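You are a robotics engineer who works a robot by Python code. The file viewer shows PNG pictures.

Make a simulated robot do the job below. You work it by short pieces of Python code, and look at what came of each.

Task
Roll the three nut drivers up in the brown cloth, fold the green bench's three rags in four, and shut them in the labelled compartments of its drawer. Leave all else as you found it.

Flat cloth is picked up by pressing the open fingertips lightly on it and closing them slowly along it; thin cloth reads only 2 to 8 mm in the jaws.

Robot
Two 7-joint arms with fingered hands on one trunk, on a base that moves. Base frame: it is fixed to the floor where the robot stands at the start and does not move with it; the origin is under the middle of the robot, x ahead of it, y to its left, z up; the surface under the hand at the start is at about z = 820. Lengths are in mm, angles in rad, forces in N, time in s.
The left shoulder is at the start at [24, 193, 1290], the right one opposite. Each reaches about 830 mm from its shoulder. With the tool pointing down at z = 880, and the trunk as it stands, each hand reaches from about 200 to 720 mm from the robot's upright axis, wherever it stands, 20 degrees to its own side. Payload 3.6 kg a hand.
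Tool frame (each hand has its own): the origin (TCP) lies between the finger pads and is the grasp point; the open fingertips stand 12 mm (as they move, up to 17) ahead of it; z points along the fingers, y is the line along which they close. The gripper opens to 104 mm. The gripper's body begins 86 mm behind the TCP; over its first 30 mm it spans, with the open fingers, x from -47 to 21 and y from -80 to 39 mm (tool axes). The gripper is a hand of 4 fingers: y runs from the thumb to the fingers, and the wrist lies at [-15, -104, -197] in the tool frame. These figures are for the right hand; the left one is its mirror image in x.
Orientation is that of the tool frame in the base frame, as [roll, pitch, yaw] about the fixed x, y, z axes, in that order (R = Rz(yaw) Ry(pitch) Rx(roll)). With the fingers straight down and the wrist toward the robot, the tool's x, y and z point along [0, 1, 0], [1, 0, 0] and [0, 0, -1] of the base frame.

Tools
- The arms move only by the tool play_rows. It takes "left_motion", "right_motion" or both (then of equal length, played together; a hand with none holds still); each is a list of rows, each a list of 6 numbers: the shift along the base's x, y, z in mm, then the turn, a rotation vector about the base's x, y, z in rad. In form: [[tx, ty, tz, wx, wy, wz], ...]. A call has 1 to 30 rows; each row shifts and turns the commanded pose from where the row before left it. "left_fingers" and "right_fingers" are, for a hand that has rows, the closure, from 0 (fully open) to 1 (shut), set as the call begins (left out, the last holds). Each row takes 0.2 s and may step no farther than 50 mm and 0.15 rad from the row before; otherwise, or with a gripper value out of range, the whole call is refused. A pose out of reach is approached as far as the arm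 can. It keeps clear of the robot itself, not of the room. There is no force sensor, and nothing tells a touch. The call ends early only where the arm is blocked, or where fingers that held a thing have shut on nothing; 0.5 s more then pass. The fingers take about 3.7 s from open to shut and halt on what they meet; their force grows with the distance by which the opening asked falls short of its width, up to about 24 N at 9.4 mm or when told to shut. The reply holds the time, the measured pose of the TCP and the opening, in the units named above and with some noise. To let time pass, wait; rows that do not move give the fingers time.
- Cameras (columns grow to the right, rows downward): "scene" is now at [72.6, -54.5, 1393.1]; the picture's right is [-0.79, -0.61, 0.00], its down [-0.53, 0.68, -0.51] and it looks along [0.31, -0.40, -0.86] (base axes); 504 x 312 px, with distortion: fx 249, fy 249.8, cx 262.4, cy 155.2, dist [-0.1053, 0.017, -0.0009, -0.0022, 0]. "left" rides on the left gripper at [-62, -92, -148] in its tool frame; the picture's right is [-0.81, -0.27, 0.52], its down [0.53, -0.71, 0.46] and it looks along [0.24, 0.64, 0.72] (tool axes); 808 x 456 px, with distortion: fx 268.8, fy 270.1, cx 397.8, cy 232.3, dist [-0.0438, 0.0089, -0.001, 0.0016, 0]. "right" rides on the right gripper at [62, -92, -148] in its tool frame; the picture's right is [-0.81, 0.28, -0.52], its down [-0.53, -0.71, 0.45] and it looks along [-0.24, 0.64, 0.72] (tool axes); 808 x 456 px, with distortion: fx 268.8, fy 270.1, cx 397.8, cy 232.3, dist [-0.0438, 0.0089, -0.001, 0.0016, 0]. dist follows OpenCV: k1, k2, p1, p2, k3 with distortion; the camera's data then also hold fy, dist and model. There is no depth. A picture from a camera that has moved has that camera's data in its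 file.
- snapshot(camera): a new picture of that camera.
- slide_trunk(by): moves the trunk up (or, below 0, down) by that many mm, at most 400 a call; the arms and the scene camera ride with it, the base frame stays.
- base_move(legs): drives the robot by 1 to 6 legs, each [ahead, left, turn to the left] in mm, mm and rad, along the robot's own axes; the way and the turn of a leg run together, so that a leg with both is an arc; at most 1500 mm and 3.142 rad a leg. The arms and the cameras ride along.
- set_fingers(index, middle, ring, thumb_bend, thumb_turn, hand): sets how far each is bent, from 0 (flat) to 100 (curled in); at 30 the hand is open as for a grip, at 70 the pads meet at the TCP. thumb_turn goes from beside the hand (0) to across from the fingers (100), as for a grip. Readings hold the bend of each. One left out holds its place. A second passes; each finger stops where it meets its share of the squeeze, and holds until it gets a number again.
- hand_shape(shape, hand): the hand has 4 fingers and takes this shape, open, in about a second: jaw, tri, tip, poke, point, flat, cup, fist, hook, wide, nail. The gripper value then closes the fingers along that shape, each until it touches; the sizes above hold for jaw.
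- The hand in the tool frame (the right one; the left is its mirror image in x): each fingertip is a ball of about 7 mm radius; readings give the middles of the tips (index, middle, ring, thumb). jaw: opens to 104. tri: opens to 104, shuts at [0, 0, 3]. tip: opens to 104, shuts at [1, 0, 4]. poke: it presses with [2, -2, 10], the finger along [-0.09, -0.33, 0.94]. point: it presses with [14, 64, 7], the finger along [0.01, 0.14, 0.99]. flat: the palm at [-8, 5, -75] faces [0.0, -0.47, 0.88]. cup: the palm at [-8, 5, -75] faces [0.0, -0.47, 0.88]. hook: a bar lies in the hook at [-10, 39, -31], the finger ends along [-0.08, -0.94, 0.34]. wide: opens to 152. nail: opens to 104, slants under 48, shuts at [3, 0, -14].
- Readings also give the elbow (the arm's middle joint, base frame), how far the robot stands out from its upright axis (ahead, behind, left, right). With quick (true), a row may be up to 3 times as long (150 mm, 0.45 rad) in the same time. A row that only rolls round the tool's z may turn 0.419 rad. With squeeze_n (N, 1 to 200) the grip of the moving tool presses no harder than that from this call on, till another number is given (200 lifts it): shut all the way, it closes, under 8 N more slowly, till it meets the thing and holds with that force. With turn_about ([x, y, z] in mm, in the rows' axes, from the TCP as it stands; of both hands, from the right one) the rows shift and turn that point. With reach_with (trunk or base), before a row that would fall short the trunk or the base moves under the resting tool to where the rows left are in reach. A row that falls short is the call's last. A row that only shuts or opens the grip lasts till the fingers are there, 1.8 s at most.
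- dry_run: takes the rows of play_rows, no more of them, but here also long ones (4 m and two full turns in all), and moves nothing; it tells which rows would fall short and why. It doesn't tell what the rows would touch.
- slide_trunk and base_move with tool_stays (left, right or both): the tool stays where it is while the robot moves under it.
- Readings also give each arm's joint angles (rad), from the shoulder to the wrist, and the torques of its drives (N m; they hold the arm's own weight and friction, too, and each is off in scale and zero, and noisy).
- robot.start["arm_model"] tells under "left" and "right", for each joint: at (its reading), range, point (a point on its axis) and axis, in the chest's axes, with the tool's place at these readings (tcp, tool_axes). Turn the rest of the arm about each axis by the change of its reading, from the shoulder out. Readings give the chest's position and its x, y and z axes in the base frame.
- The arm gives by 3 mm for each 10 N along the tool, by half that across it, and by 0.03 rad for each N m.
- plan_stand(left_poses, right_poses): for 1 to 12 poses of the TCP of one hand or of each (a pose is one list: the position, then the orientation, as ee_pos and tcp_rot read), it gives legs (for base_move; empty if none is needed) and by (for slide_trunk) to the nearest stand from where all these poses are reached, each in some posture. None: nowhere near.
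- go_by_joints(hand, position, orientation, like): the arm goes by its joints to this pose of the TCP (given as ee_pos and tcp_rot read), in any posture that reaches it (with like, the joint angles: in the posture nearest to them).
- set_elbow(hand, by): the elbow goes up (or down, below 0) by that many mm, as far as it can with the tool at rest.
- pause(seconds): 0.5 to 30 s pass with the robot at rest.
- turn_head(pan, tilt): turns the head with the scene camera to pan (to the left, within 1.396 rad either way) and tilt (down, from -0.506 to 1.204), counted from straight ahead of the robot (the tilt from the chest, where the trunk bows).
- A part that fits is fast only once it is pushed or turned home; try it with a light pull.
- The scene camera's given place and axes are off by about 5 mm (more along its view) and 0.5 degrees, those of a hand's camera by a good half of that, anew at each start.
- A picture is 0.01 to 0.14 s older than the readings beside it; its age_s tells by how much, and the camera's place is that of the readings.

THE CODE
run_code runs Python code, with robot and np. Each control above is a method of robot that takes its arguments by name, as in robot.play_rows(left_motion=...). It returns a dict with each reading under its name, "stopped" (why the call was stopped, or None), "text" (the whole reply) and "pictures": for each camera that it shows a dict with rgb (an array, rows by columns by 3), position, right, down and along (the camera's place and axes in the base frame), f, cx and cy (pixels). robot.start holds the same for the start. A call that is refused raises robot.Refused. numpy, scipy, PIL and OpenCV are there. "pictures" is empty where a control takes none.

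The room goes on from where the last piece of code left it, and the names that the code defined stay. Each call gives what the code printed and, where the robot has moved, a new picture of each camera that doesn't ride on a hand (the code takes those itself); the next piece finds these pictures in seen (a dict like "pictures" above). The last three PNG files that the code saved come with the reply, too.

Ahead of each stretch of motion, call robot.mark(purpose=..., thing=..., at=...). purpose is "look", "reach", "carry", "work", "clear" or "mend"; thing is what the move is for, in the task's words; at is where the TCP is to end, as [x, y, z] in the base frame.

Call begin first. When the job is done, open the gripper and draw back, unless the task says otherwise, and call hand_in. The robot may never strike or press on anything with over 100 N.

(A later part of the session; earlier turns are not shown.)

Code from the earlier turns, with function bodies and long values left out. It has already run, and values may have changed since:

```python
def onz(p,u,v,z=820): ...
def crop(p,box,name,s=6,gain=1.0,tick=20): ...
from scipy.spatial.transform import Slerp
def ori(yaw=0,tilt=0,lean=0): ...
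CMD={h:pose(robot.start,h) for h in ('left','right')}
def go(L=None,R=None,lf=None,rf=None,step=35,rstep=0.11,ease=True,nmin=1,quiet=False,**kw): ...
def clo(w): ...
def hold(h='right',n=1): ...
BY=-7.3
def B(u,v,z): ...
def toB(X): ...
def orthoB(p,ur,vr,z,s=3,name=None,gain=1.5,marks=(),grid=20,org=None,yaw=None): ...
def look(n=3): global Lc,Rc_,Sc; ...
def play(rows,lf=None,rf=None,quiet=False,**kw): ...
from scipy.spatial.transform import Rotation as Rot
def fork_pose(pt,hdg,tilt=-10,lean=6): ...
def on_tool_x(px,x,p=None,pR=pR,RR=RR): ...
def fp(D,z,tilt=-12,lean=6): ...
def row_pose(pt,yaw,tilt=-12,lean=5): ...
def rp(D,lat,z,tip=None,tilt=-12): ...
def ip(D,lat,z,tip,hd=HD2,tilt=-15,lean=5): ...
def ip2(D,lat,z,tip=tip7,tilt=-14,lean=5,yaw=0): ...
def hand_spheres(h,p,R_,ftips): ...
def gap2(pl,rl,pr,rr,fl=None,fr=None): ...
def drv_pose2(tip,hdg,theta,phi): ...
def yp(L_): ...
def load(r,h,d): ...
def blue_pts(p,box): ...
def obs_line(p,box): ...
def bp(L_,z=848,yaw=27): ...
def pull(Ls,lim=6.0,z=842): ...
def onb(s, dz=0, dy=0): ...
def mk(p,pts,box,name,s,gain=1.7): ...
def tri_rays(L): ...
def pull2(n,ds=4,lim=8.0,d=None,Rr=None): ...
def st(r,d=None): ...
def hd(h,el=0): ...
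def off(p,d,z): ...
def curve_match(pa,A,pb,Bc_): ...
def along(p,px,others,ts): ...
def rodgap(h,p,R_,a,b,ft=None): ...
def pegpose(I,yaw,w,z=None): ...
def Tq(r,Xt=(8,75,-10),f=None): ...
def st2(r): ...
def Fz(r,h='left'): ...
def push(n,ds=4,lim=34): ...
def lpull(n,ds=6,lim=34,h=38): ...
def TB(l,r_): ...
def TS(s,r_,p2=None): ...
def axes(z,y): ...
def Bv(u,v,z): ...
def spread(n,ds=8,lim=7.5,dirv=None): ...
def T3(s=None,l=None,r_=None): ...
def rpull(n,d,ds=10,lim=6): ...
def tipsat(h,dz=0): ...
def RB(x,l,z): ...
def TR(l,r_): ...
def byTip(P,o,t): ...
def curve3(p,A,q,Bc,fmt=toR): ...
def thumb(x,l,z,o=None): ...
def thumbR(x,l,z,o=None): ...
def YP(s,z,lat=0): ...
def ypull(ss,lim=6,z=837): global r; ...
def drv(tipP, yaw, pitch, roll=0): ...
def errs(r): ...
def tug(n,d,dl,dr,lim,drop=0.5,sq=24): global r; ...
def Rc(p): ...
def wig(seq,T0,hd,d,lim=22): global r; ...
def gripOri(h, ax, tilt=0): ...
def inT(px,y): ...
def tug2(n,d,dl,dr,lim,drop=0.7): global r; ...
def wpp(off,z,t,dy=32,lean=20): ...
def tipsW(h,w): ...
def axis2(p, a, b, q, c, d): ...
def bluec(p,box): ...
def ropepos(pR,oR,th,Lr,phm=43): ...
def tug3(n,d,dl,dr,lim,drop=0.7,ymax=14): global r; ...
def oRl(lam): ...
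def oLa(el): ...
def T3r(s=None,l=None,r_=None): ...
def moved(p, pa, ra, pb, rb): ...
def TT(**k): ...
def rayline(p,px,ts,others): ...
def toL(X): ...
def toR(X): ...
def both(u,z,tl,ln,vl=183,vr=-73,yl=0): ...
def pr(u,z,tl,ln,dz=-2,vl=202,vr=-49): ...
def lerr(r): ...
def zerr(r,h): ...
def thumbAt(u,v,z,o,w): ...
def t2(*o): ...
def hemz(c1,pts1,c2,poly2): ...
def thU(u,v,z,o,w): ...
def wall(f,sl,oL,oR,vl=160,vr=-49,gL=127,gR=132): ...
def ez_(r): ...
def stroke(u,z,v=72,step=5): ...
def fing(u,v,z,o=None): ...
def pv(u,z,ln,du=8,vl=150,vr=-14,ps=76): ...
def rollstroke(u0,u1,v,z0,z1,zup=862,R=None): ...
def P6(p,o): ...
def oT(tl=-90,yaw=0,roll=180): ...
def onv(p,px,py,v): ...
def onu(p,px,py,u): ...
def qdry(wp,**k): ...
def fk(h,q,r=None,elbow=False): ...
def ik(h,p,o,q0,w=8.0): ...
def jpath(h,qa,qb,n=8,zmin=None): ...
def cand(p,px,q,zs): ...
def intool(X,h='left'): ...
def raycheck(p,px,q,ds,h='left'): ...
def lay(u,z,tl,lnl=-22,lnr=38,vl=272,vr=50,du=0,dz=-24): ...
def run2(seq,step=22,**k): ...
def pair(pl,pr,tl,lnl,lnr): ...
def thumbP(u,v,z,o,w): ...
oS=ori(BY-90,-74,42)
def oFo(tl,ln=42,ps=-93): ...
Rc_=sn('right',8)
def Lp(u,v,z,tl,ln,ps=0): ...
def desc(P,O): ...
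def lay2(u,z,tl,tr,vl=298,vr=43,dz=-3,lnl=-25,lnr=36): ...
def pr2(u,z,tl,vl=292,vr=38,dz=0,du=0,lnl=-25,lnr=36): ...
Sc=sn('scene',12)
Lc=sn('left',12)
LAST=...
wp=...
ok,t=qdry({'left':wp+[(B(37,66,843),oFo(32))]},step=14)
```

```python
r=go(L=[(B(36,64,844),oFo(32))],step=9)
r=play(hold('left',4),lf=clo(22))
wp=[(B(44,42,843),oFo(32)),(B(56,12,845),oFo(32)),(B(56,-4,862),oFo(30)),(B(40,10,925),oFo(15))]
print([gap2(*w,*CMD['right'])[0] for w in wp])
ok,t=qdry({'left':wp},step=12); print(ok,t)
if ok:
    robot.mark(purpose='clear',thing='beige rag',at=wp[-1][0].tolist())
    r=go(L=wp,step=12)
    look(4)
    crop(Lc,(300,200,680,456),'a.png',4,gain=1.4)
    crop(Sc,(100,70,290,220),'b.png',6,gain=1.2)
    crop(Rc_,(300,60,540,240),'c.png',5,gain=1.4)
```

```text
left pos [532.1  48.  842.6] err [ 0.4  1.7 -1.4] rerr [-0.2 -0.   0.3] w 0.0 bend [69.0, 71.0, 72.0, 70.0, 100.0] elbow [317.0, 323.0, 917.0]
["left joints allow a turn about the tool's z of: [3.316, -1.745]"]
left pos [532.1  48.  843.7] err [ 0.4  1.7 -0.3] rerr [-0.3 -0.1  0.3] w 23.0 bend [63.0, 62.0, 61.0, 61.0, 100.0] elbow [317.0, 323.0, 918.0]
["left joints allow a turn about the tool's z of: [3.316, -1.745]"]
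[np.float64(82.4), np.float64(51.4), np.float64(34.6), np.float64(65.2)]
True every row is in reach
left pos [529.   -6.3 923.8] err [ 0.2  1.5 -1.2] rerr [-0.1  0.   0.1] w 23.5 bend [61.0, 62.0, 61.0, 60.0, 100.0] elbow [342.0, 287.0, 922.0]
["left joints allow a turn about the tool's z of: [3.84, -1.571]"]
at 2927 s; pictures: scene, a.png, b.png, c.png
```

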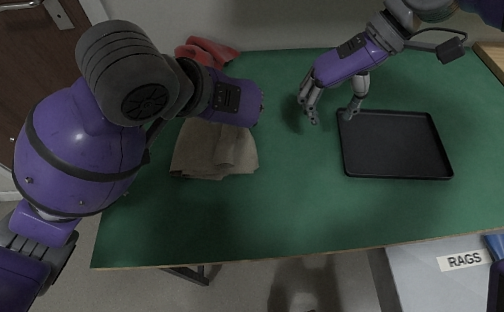

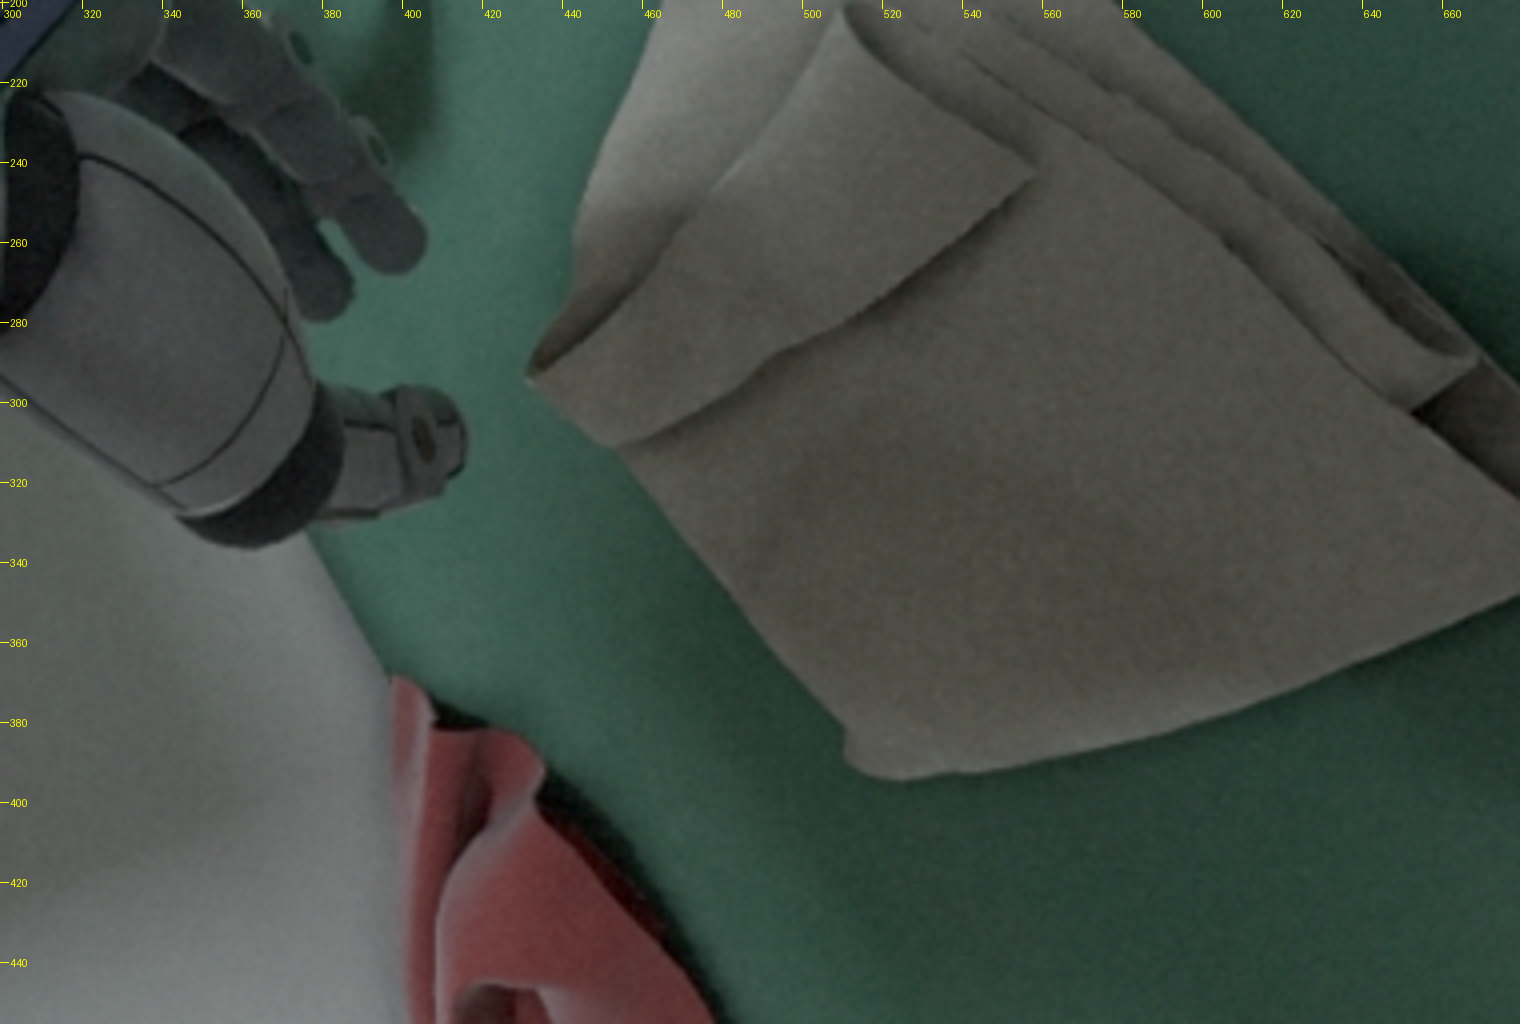

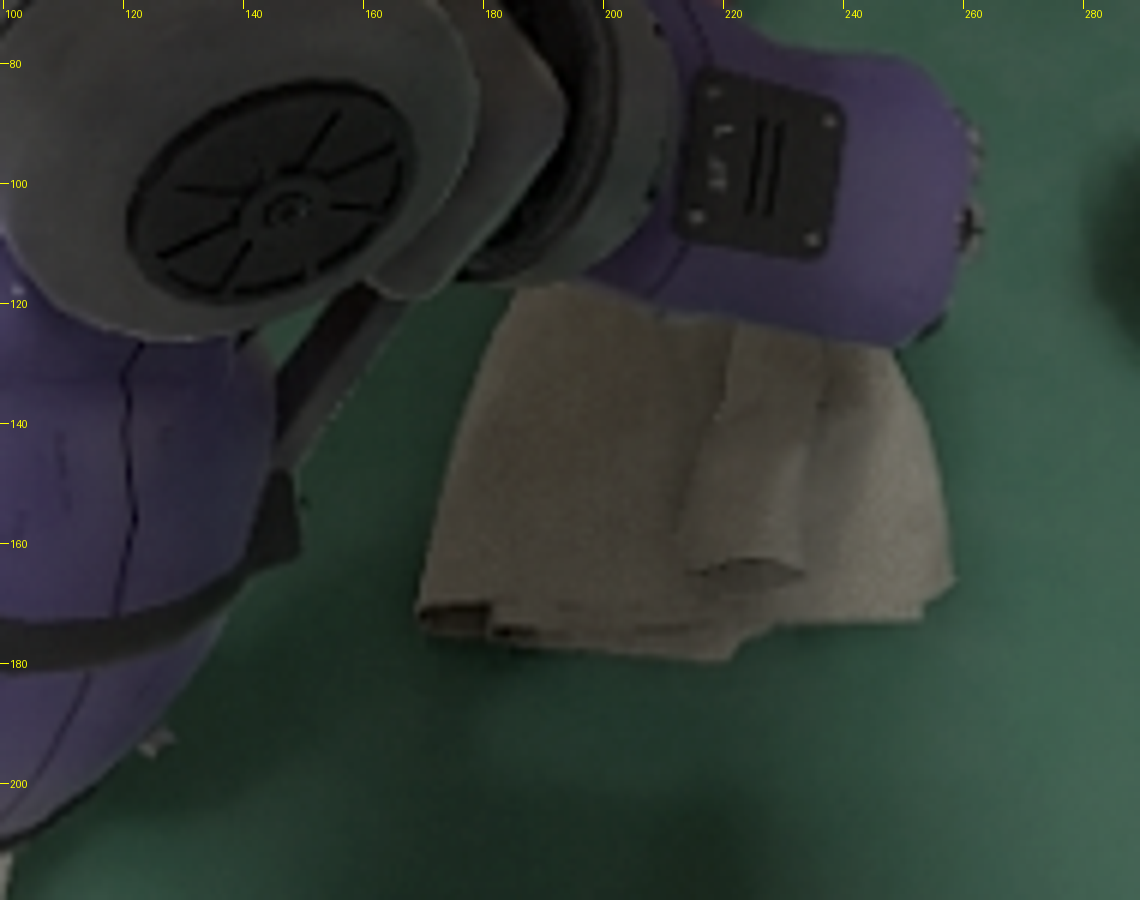

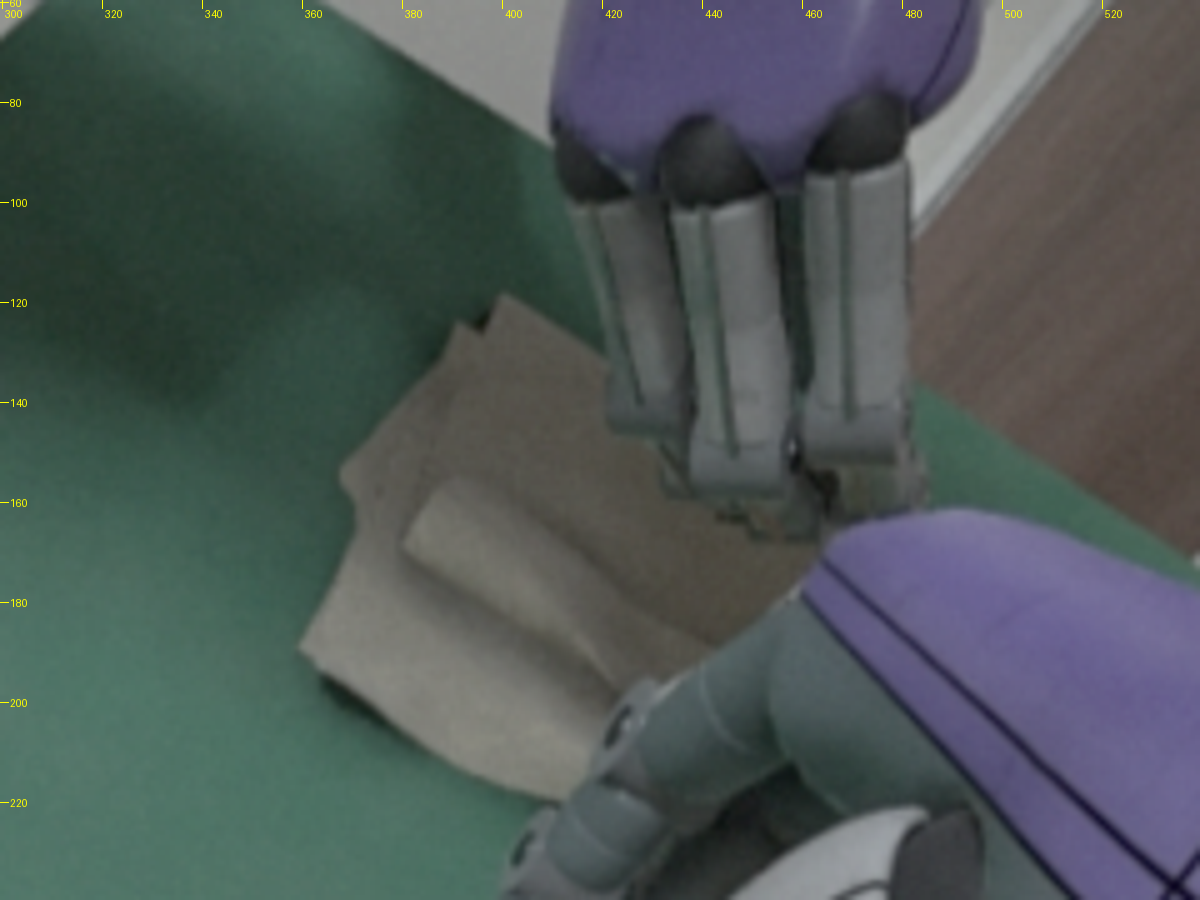

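```python
print('flap corner',t2((Lc,(558,243)),(Sc,(213,165))))
print('flap fold near end',t2((Lc,(510,203)),(Sc,(233.5,164.5))),t2((Rc_,(380.5,169)),(Sc,(233.5,164.5))))
print('inner corner',t2((Rc_,(360,189.5)),(Sc,(253,172))))
print('lower right corner',t2((Rc_,(367.5,154)),(Sc,(221,179))))
print('outer crease',t2((Rc_,(400,118.5)),(Sc,(169,171))),'inner crease',t2((Rc_,(391.5,124)),(Sc,(181.5,175))),t2((Lc,(668,290)),(Sc,(181.5,175))))
for n,px,z in [('loop far',(431,294),840),('flap far',(453,311),838),('flap mid',(500,286),835),('fold mid',(475,250),835),('inner edge',(444,255),828),('crease far',(520,394),832),('crease mid',(600,380),832)]: print(n,toB(onz(Lc,*px,z)).round())
crop(Lc,(420,120,720,340),'a.png',5,gain=1.4)
orthoB(Lc,(-70,150),(-70,180),830,4,'b.png')
```

```text
flap corner (array([ -6.,  51., 822.]), array([0.5, 0.5]))
flap fold near end (array([-14.,  10., 833.]), array([0.3, 0.3])) (array([-13.,  11., 834.]), array([2., 2.]))
inner corner (array([-25., -25., 822.]), array([1.9, 1.9]))
lower right corner (array([-36.,  36., 824.]), array([2.2, 2.2]))
outer crease (array([-17., 134., 833.]), array([2.6, 2.6])) inner crease (array([-26., 110., 832.]), array([3.5, 3.5])) (array([-28., 110., 827.]), array([0.7, 0.7]))
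loop far [123.  -9. 840.]
flap far [113.  22. 838.]
flap mid [ 48.  42. 835.]
fold mid [ 40.   6. 835.]
inner edge [ 80. -24. 828.]
crease far [118. 111. 832.]
crease mid [ 44. 129. 832.]
at 2927 s; pictures: a.png, b.png
```

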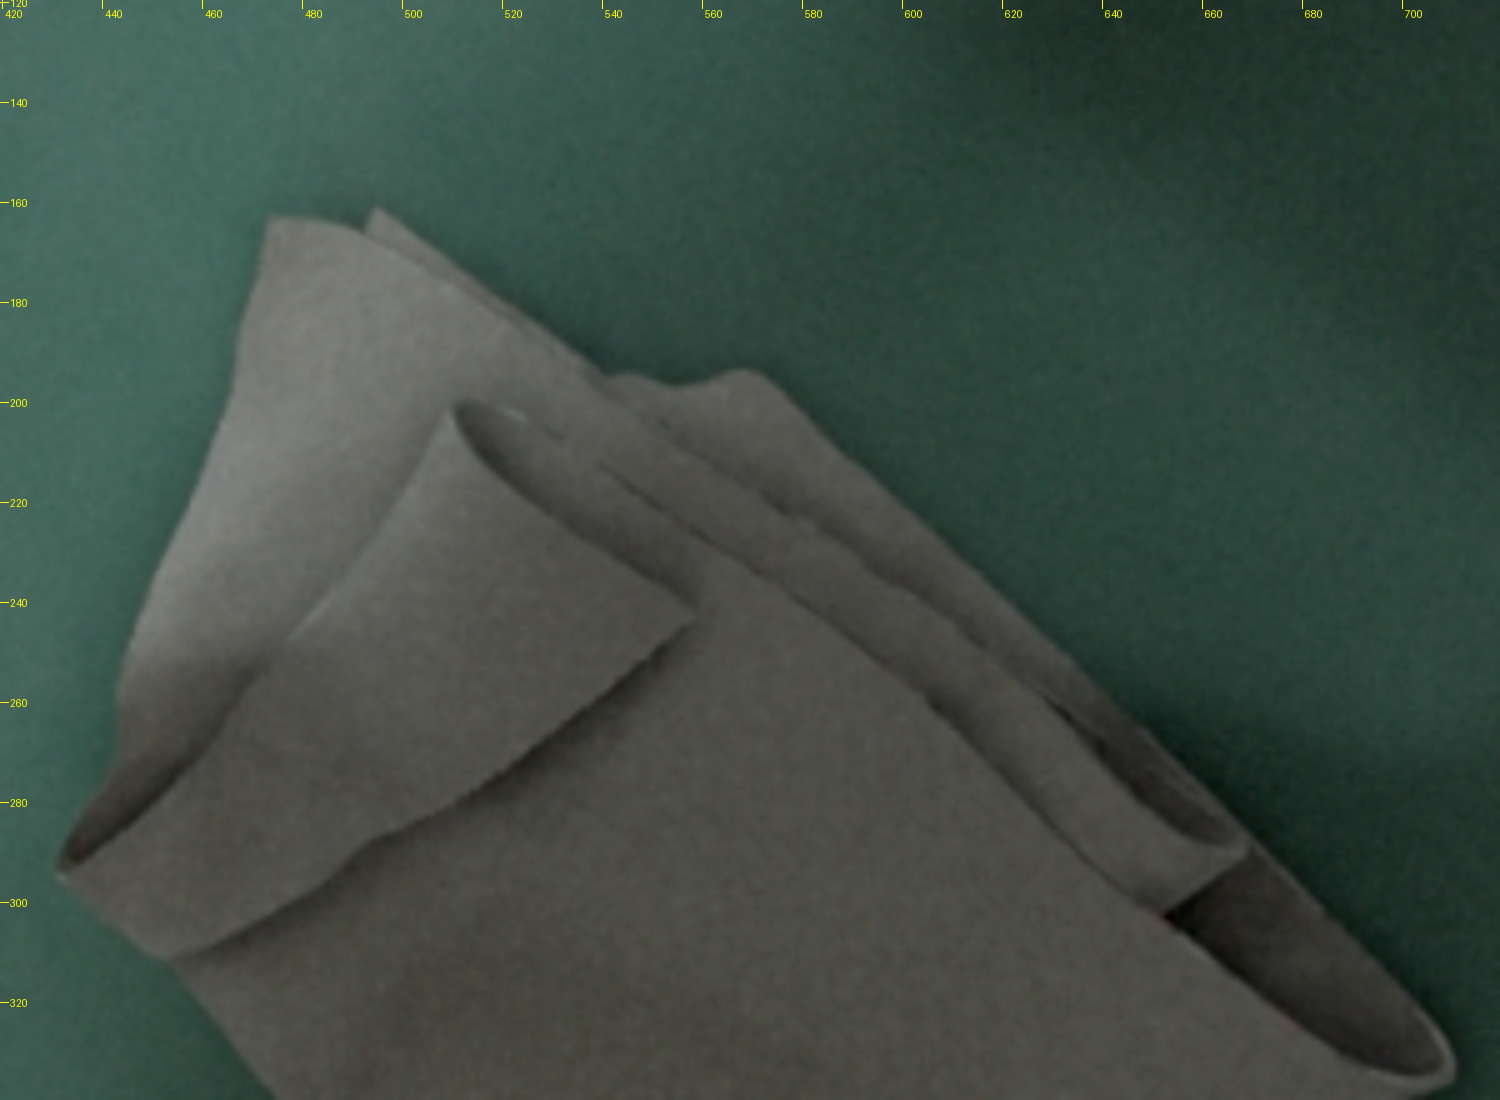

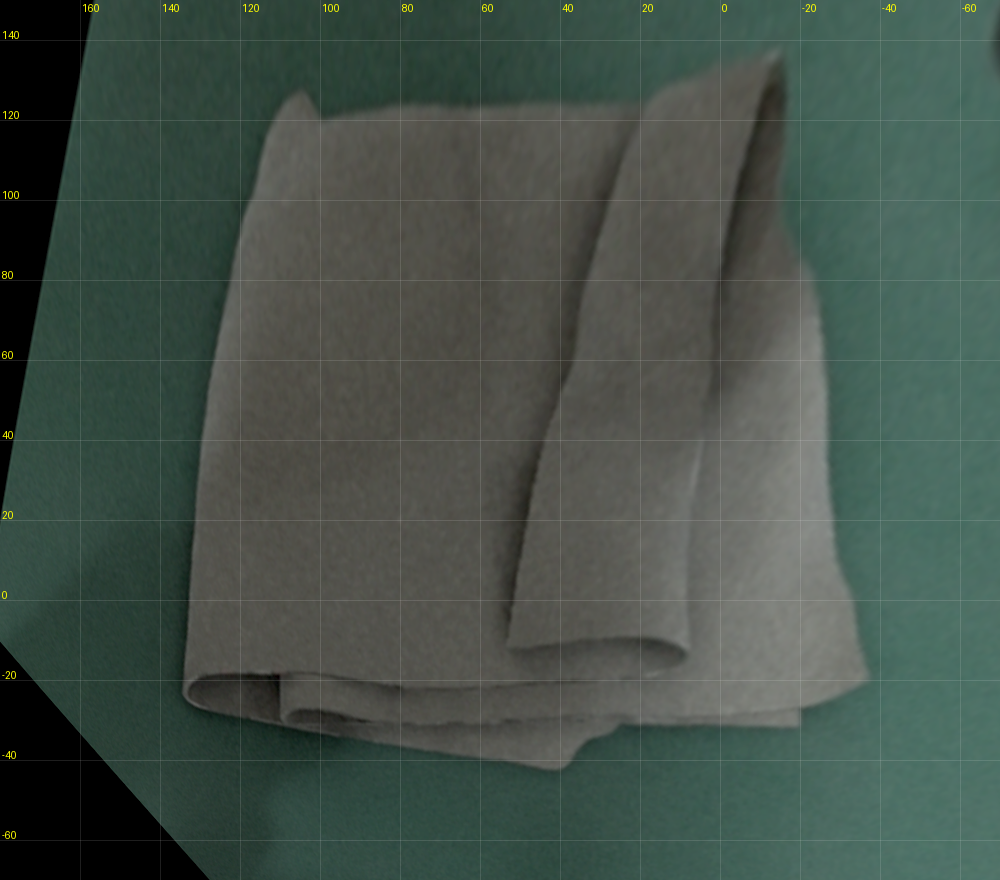

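```python
def tipP(u,v,z,o,tip): return B(u,v,z+7)-o.apply(tip)   # z = underside of the tip ball
oH=ori(BY-90,-45,22); TH=[0,-7.5,3]
oI=ori(BY+88,8,2); 
IDX=lambda w:[6,w/2+7,4.5]
PH=tipP(8,122,821,oH,TH)
PI0=tipP(0,64,823.5,oI,IDX(70)); PI1=tipP(-4,-42,823,oI,IDX(70))
ftL=[[-6,7,4],[11,7,4],[27,8,0],[0,-8,3]]; ftR=[[6,42,4.5],[-11,42.5,4.2],[-27.5,43,0],[0,-42.5,3]]
print(gap2(PH,oH,PI0,oI,ftL,ftR),gap2(PH,oH,PI0+[0,0,30],oI,ftL,ftR))
for h,P,o,ft in (('left',PH,oH,ftL),('right',PI0,oI,ftR)):
    print([toB(P+o.apply(t)).round(1).tolist() for t in ft]); S,rr=hand_spheres(h,P,o,ft); print(np.sort(S[:,2]-rr)[:6].round())
wl=[(B(25,85,900),Slerp([0,1],Rot.concatenate([CMD['left'][1],oH]))(0.7)),(PH+[0,0,22],oH)]
wr=[(B(20,-90,895),oI),(PI0+[0,0,28],oI)]
print(qdry({'left':wl+[(PH,oH),(PH,oH)],'right':wr+[(PI0,oI),(PI1,oI)]},step=20))
print([gap2(*a,*b,ftL,ftR) for a,b in zip(wl,wr)])
```

```text
(np.float64(25.5), 11, 12) (np.float64(30.4), 11, 11)
[[2.8, 109.5, 836.0], [18.6, 114.0, 840.5], [31.9, 120.2, 848.1], [8.0, 122.4, 827.6]]
[820. 827. 829. 829. 834. 834.]
[[-0.0, 64.0, 830.5], [17.0, 63.9, 830.1], [33.7, 64.3, 833.7], [3.1, -19.7, 843.5]]
[823. 824. 827. 836. 841. 842.]
(True, 'every row is in reach')
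[(np.float64(93.7), 11, 12), (np.float64(26.3), 1, 1)]
at 2927 s; pictures: scene
```

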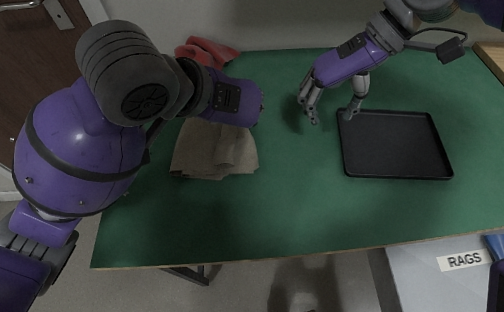

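```python
robot.mark(purpose='mend',thing='beige rag',at=PI0.tolist())
r=go(L=wl,R=wr,step=20,lf=1,rf=clo(70),squeeze_n=5)
print(LAST['left_fingertips'],LAST['right_fingertips'])
PH=tipP(8,122,821,oH,LAST['left_fingertips'][3]); PI0=tipP(0,64,824,oI,LAST['right_fingertips'][0])
r=go(L=[(PH,oH)],R=[(PI0,oI)],step=7)
look(4)
crop(Lc,(330,150,600,380),'a.png',5,gain=1.4)
crop(Sc,(140,70,330,220),'b.png',6,gain=1.2)
crop(Rc_,(240,120,520,380),'c.png',4,gain=1.4)
```

```text
left pos [510.3 105.7 856.1] err [ 0.5  1.5 -1.2] rerr [-0.2  0.1  0.1] w 0.0 bend [70.0, 71.0, 71.0, 70.0, 100.0] elbow [193.0, 342.0, 863.0]
right pos [494.8   9.1 867.8] err [-0.7 -0.3 -0.8] rerr [-0.2  0.1  0.1] w 70.0 bend [43.0, 43.0, 43.0, 43.0, 99.0] elbow [409.0, -287.0, 1241.0]
["left joints allow a turn about the tool's z of: [2.269, -2.793]", "right joints allow a turn about the tool's z of: [0.175, -5.934]"]
[[-5.4, 3.8, 3.8], [10.8, 2.0, 4.1], [27.9, 3.6, -0.1], [0.2, -5.5, 3.7]] [[5.8, 42.1, 4.0], [-11.0, 42.2, 3.8], [-27.9, 43.2, 0.2], [0.4, -43.3, 2.7]]
left pos [509.8 108.2 835.2] err [0.2 2.1 0.9] rerr [-0.2 -0.1  0.2] w 0.0 bend [70.0, 71.0, 72.0, 70.0, 100.0] elbow [189.0, 337.0, 860.0]
right pos [494.6   9.7 841.6] err [-0.6  0.4  1. ] rerr [0.  0.  0.1] w 69.7 bend [44.0, 44.0, 43.0, 43.0, 99.0] elbow [416.0, -279.0, 1229.0]
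["left joints allow a turn about the tool's z of: [2.269, -2.967]", "right joints allow a turn about the tool's z of: [0.0, -5.934]"]
at 2932 s; pictures: scene, a.png, b.png, c.png
```

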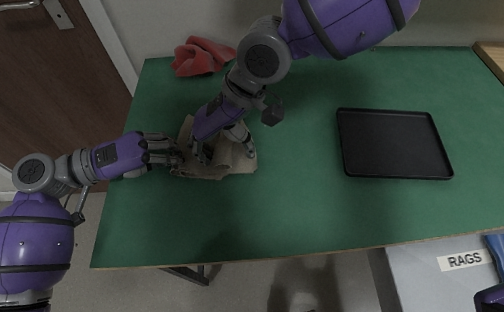

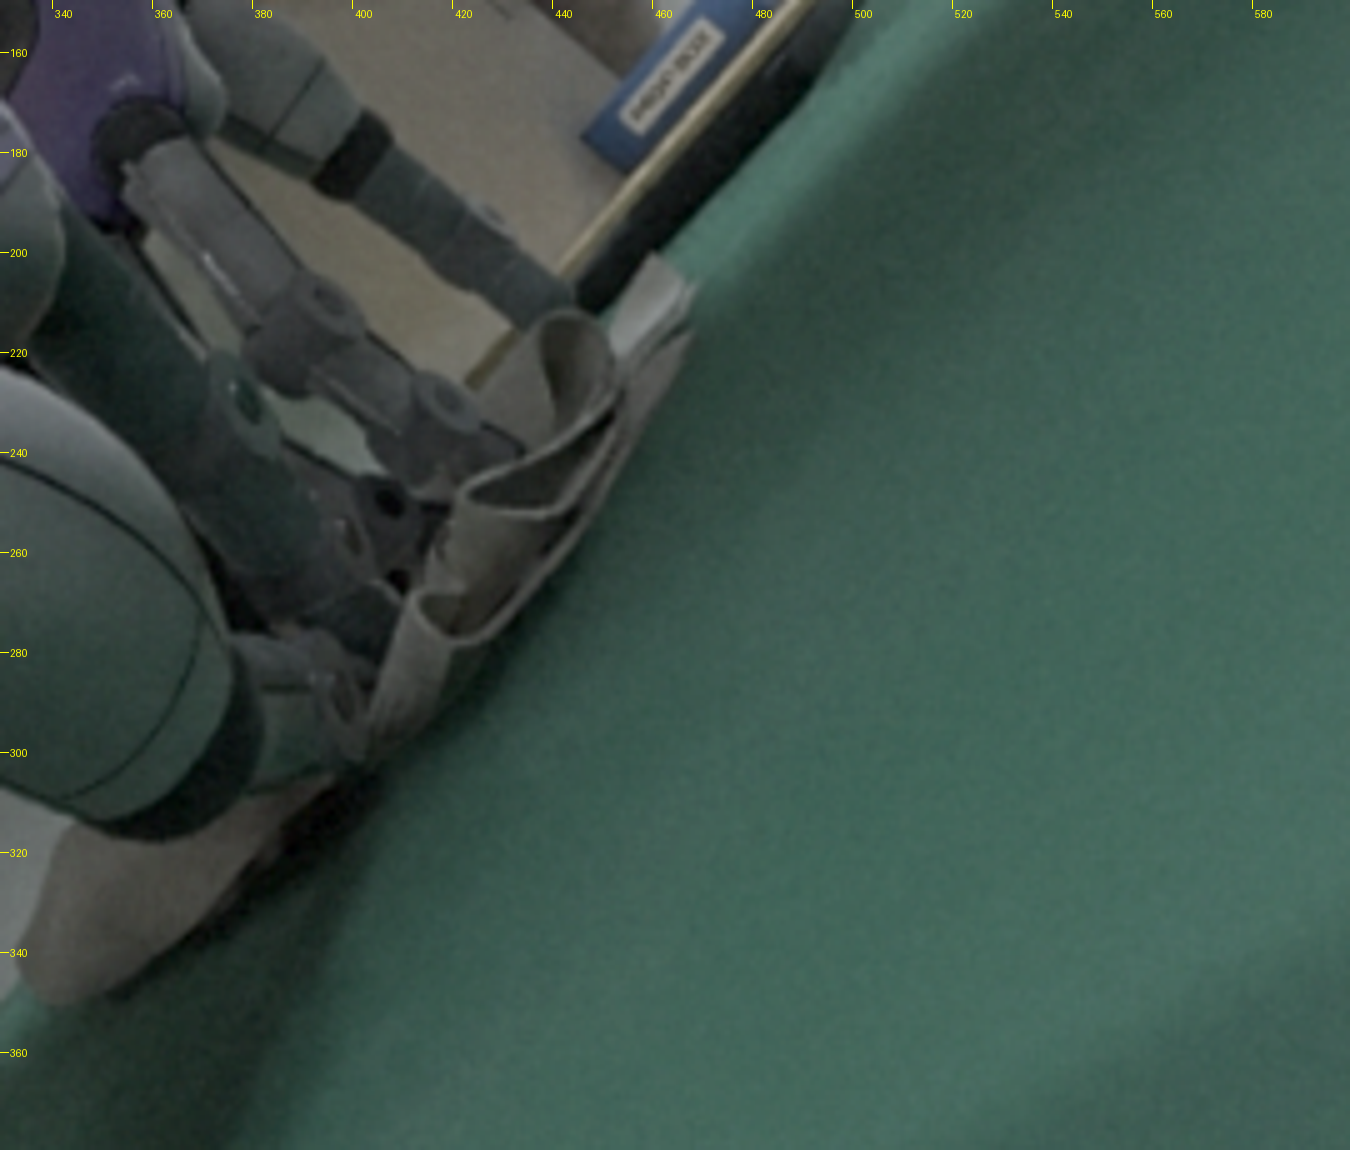

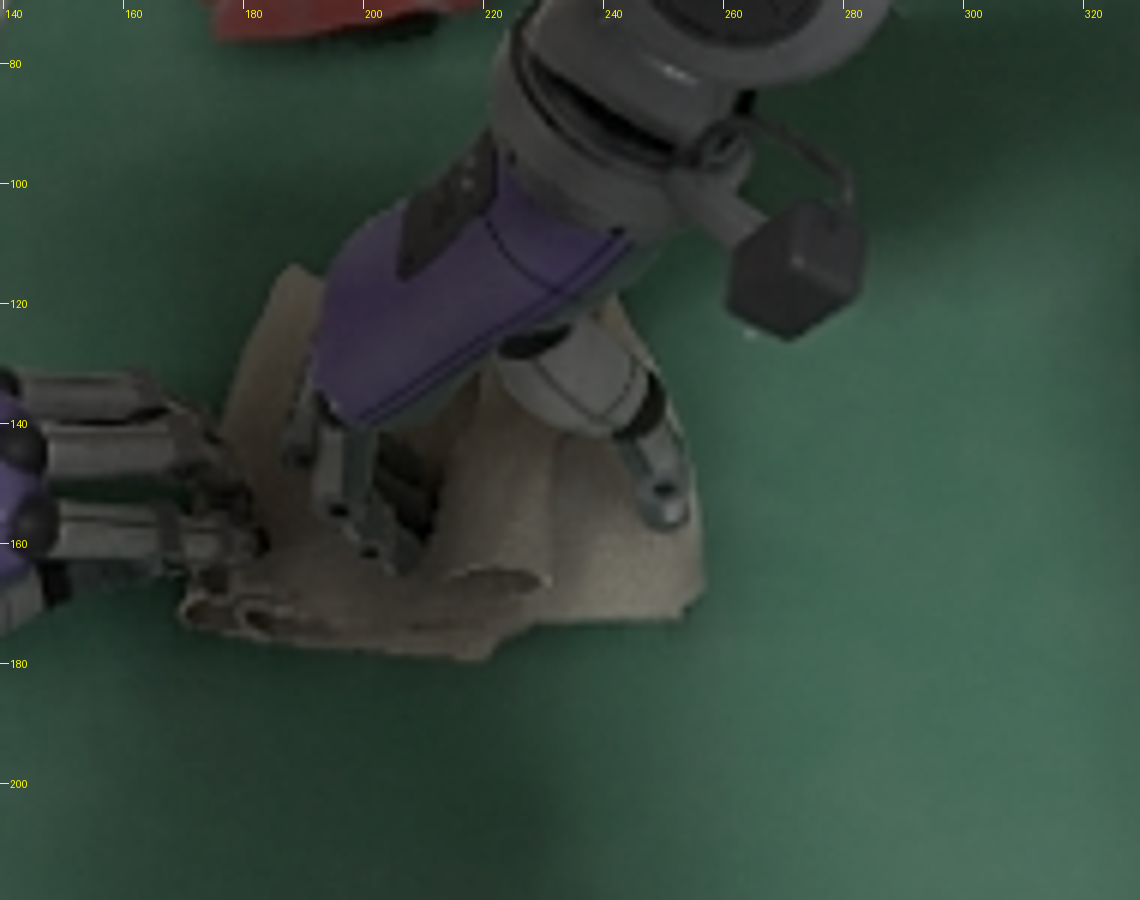

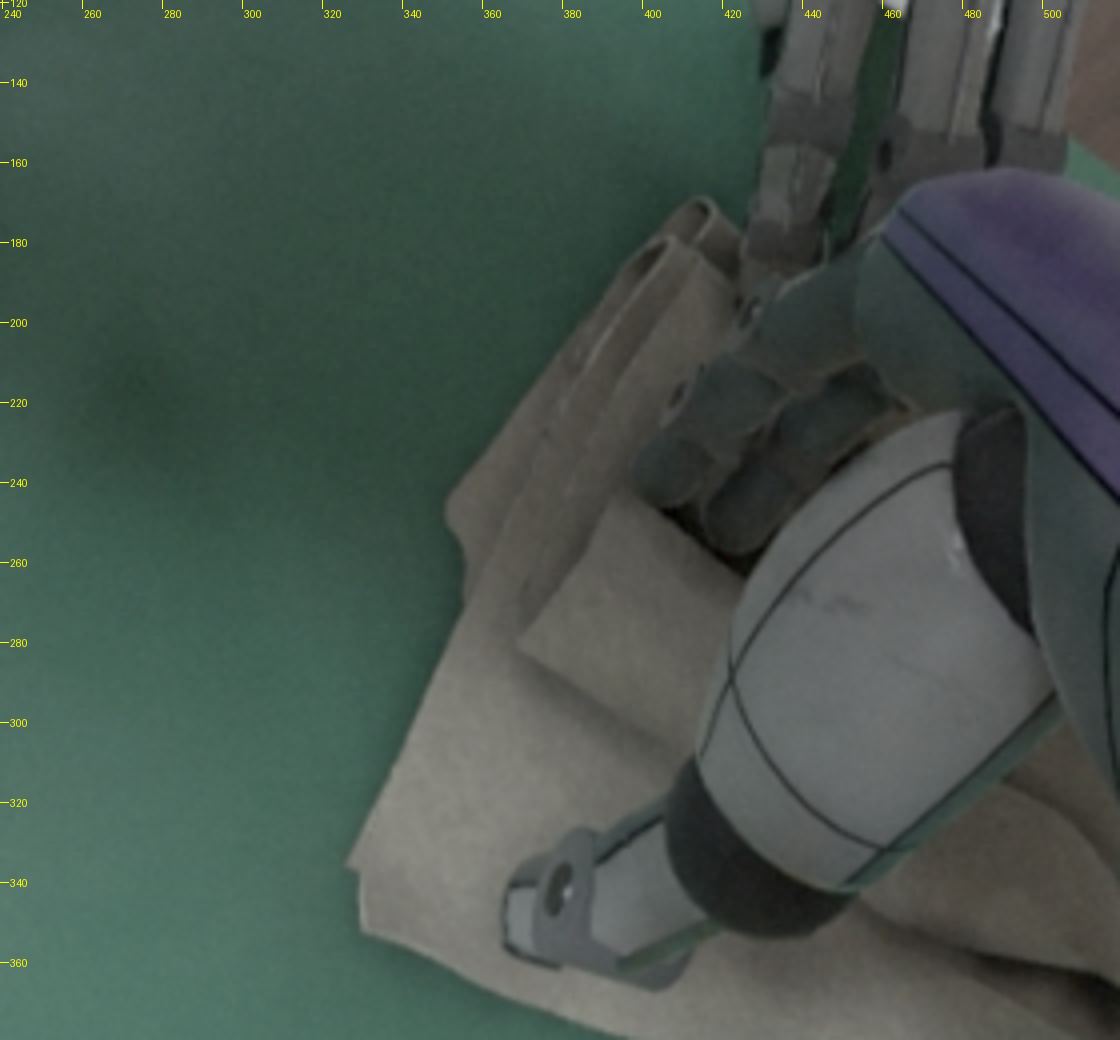

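```python
PH2=PH-[0,0,1.5]
Pa=PI0+[0,0,1.5]; Pb=tipP(-2,5,825,oI,LAST['right_fingertips'][0]); Pc=tipP(-4,-42,825.5,oI,LAST['right_fingertips'][0])
r=go(L=[(PH2,oH)],R=[(Pa,oI)],step=7)
r=go(R=[(Pb,oI),(Pc,oI)],step=7)
look(4)
crop(Lc,(380,130,560,320),'a.png',5,gain=1.4)
crop(Sc,(140,70,330,220),'b.png',6,gain=1.2)
crop(Rc_,(280,100,560,320),'c.png',4,gain=1.4)
```

```text
left pos [509.6 108.4 834.5] err [0.  2.3 1.7] rerr [-0.2 -0.2  0.2] w 0.0 bend [70.0, 71.0, 72.0, 71.0, 100.0] elbow [189.0, 337.0, 860.0]
right pos [494.3   9.  842.2] err [-0.9 -0.3  0.1] rerr [-0.1  0.   0.1] w 70.6 bend [43.0, 43.0, 43.0, 43.0, 99.0] elbow [416.0, -280.0, 1229.0]
["left joints allow a turn about the tool's z of: [2.269, -2.967]", "right joints allow a turn about the tool's z of: [0.0, -5.934]"]
right pos [477.4 -95.2 841.6] err [-1.  -0.4 -0.4] rerr [-0.1  0.1  0.1] w 70.0 bend [44.0, 44.0, 43.0, 43.0, 99.0] elbow [370.0, -374.0, 1222.0]
["right joints allow a turn about the tool's z of: [0.0, -5.76]"]
at 2937 s; pictures: scene, a.png, b.png, c.png
```

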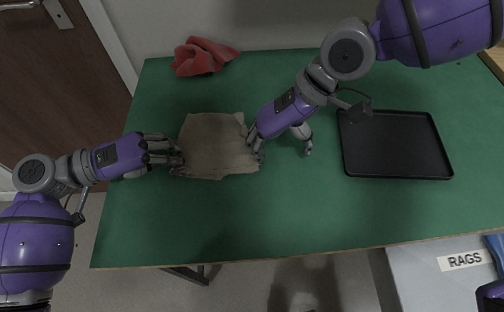

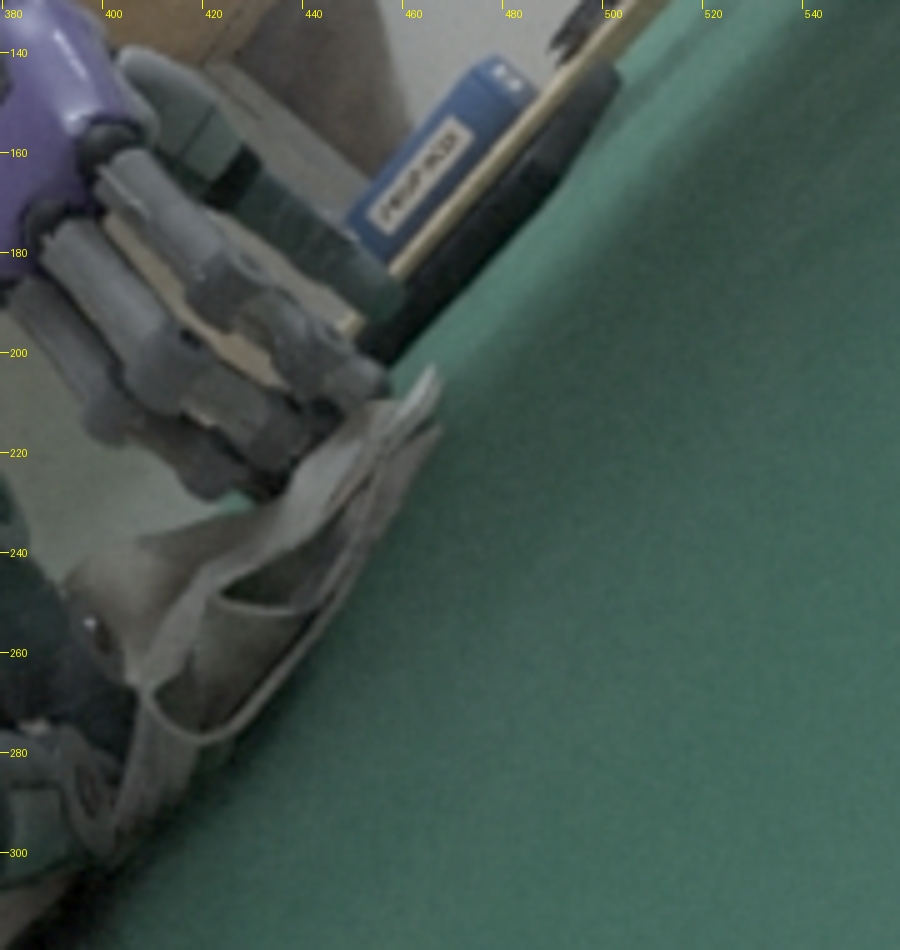

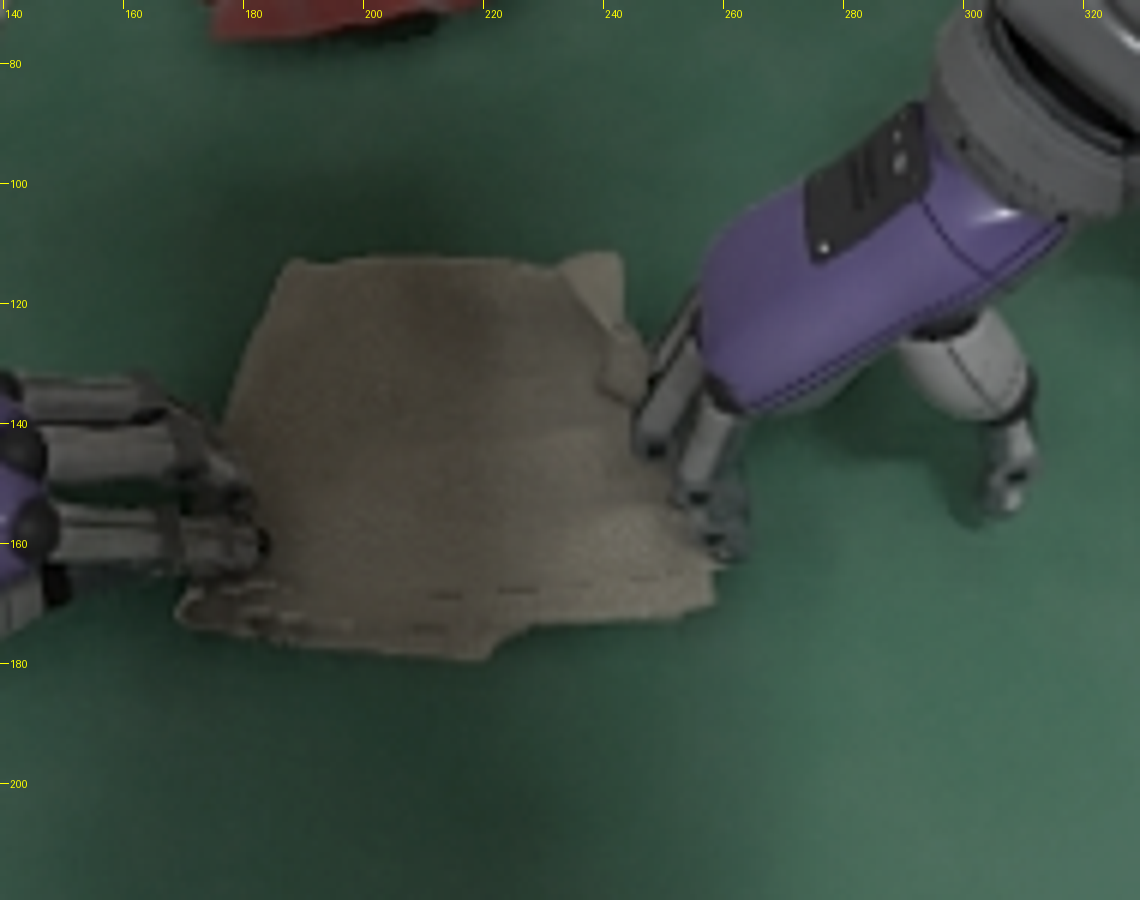

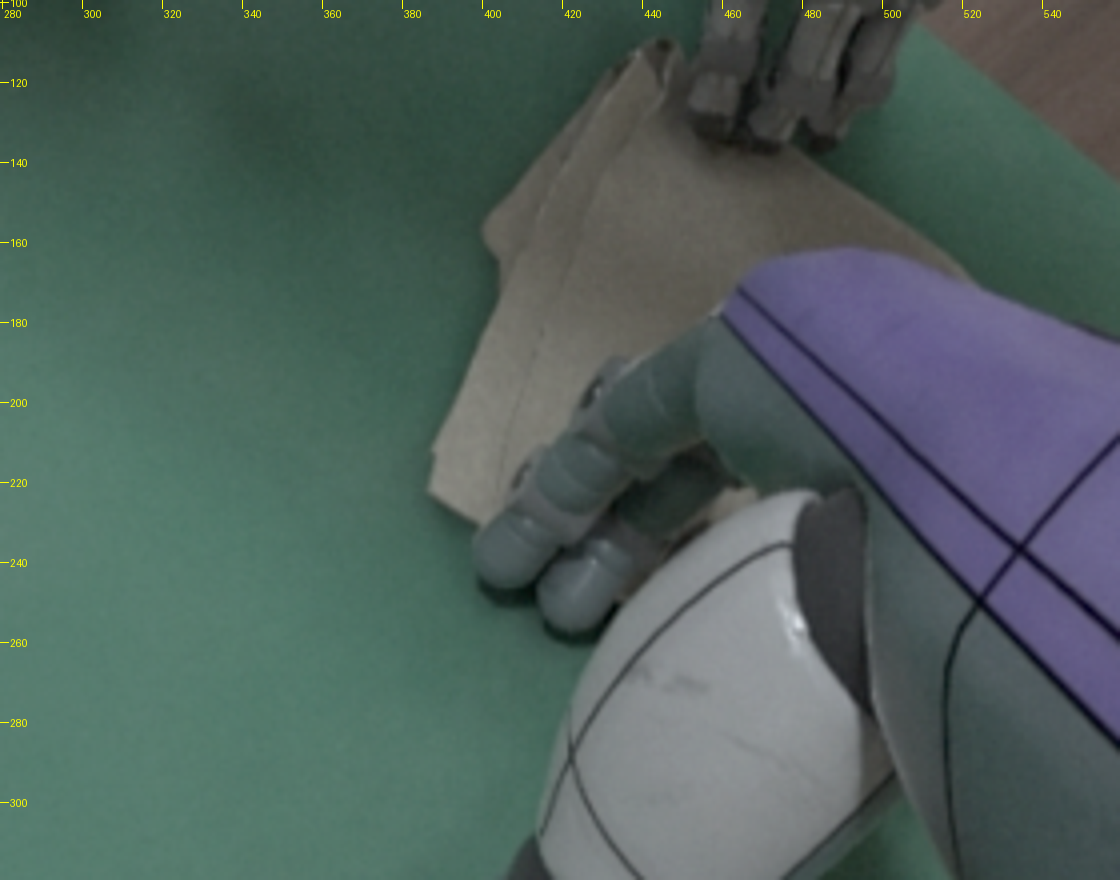

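```python
for px in [(400.5,157),(403,152),(404.5,168),(410,157),(416,146),(410,143),(388,212),(387,222)]: print(px,toB(onz(Rc_,*px,823)).round(1))
for px in [(220.5,179),(214,178.5),(226.5,174),(214,174.5),(252,172)]: print(px,toB(onz(Sc,*px,823)).round(1))
orthoB(Rc_,(-60,20),(-50,150),823,7,'a.png')
tL=LAST['left_fingertips'][3]; tR=LAST['right_fingertips'][0]
Q0=tipP(-37,50,822,oH,tL); Q1=tipP(-35,2,822,oH,tL); HR=tipP(48,-17,821.5,oI,tR)
print(gap2(Q0,oH,HR,oI),gap2(Q1,oH,HR,oI))
print(qdry({'left':[(PH+[0,0,18],oH),(Q0+[0,0,14],oH),(Q0,oH),(Q1,oH)],'right':[(CMD['right'][0]+[0,0,18],oI),(HR+[0,0,14],oI),(HR,oI),(HR,oI)]},step=15))
S,rr=hand_spheres('left',Q1,oH,LAST['left_fingertips']); print([(toB(s).round().tolist(),q) for s,q in zip(S,rr) if s[2]-q<850])
```

```text
(400.5, 157) [-34.9  37.7 823. ]
(403, 152) [-34.8  45.3 823. ]
(404.5, 168) [-26.9  28.3 823. ]
(410, 157) [-26.5  44.8 823. ]
(416, 146) [-25.5  63.  823. ]
(410, 143) [-32.3  61.8 823. ]
(388, 212) [-24.3 -25.  823. ]
(387, 222) [-21.7 -34.2 823. ]
(220.5, 179) [-38.5  35.7 823. ]
(214, 178.5) [-36.7  47.9 823. ]
(226.5, 174) [-28.7  24.5 823. ]
(214, 174.5) [-28.1  48.2 823. ]
(252, 172) [-27.7 -23.8 823. ]
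(np.float64(73.8), 10, 1) (np.float64(46.7), 10, 1)
(True, 'every row is in reach')
[([-41.0, -6.0, 831.0], np.float64(7.0)), ([-49.0, -1.0, 850.0], np.float64(9.0)), ([-26.0, -1.0, 835.0], np.float64(7.0)), ([-33.0, 2.0, 855.0], np.float64(9.0)), ([-11.0, 7.0, 840.0], np.float64(7.0)), ([-97.0, 207.0, 892.0], np.float64(45.0)), ([-150.0, 146.0, 848.0], np.float64(22.0)), ([-69.0, 86.0, 864.0], np.float64(22.0)), ([-59.0, 62.0, 854.0], np.float64(20.0)), ([-51.0, 42.0, 846.0], np.float64(12.0)), ([-43.0, 22.0, 837.0], np.float64(10.0)), ([-35.0, 2.0, 829.0], np.float64(8.0))]
at 2937 s; pictures: scene, a.png
```

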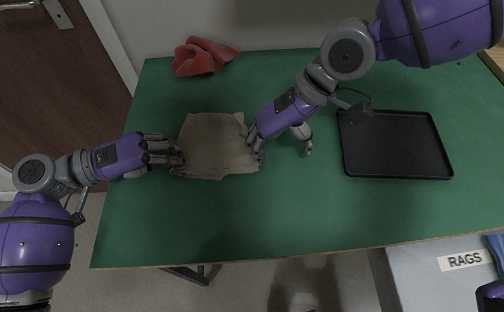

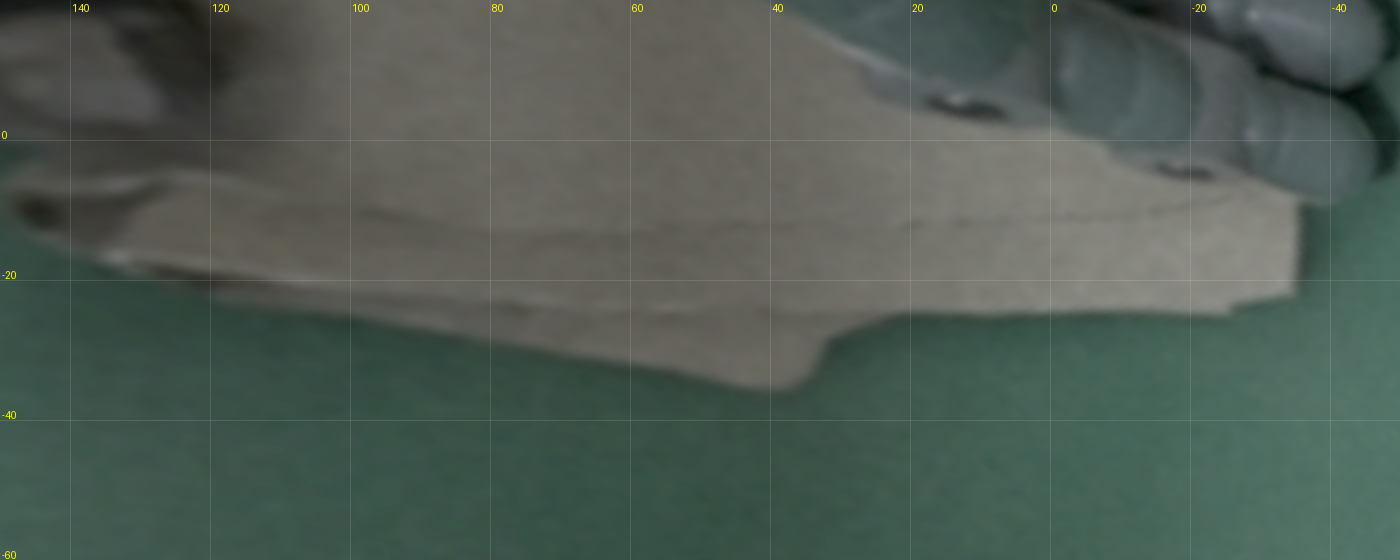

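```python
oH2=ori(BY-90,-36,10)
Q0=tipP(-32.5,41,822,oH2,tL); Q1=tipP(-29,-6,822,oH2,tL); HR=tipP(48,-17,822.5,oI,tR)
print(gap2(Q1,oH2,HR,oI))
S,rr=hand_spheres('left',Q1,oH2,LAST['left_fingertips']); print([(toB(s).round().tolist(),q) for s,q in zip(S,rr) if s[2]-q<850])
wl=[(PH+[0,0,20],oH),(Q0+[0,0,22],oH2),(Q0+[0,0,6],oH2)]; wr=[(CMD['right'][0]+[0,0,16],oI),(HR+[0,0,14],oI),(HR,oI)]
ok,t=qdry({'left':wl+[(Q1,oH2)],'right':wr+[(HR,oI)]},step=15); print(ok,t)
if ok:
    robot.mark(purpose='mend',thing='beige rag',at=Q0.tolist())
    r=go(L=wl,R=wr,step=14)
    look(4)
    orthoB(Rc_,(-70,30),(-50,150),823,6,'a.png')
    crop(Lc,(340,220,500,360),'b.png',7,gain=1.4)
    crop(Sc,(170,130,270,200),'c.png',10,gain=1.2,tick=10)
```

```text
(np.float64(36.8), 11, 2)
[([-36.0, -13.0, 831.0], np.float64(7.0)), ([-40.0, -11.0, 851.0], np.float64(9.0)), ([-20.0, -11.0, 832.0], np.float64(7.0)), ([-23.0, -10.0, 854.0], np.float64(9.0)), ([-3.0, -6.0, 837.0], np.float64(7.0)), ([-6.0, -9.0, 858.0], np.float64(9.0)), ([-40.0, 51.0, 866.0], np.float64(20.0)), ([-36.0, 32.0, 853.0], np.float64(12.0)), ([-33.0, 13.0, 841.0], np.float64(10.0)), ([-29.0, -6.0, 829.0], np.float64(8.0))]
True every row is in reach
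left pos [458.3  31.4 837.4] err [-0.1  1.1 -1.4] rerr [ 0.   0.2 -0. ] w 0.0 bend [70.0, 71.0, 71.0, 71.0, 100.0] elbow [204.0, 335.0, 864.0]
right pos [532.8 -77.  840.6] err [0.1 0.3 1.6] rerr [0.  0.  0.2] w 69.4 bend [44.0, 44.0, 43.0, 43.0, 99.0] elbow [391.0, -357.0, 1191.0]
["left joints allow a turn about the tool's z of: [2.618, -2.269]", "right joints allow a turn about the tool's z of: [0.175, -5.76]"]
at 2939 s; pictures: scene, a.png, b.png, c.png
```

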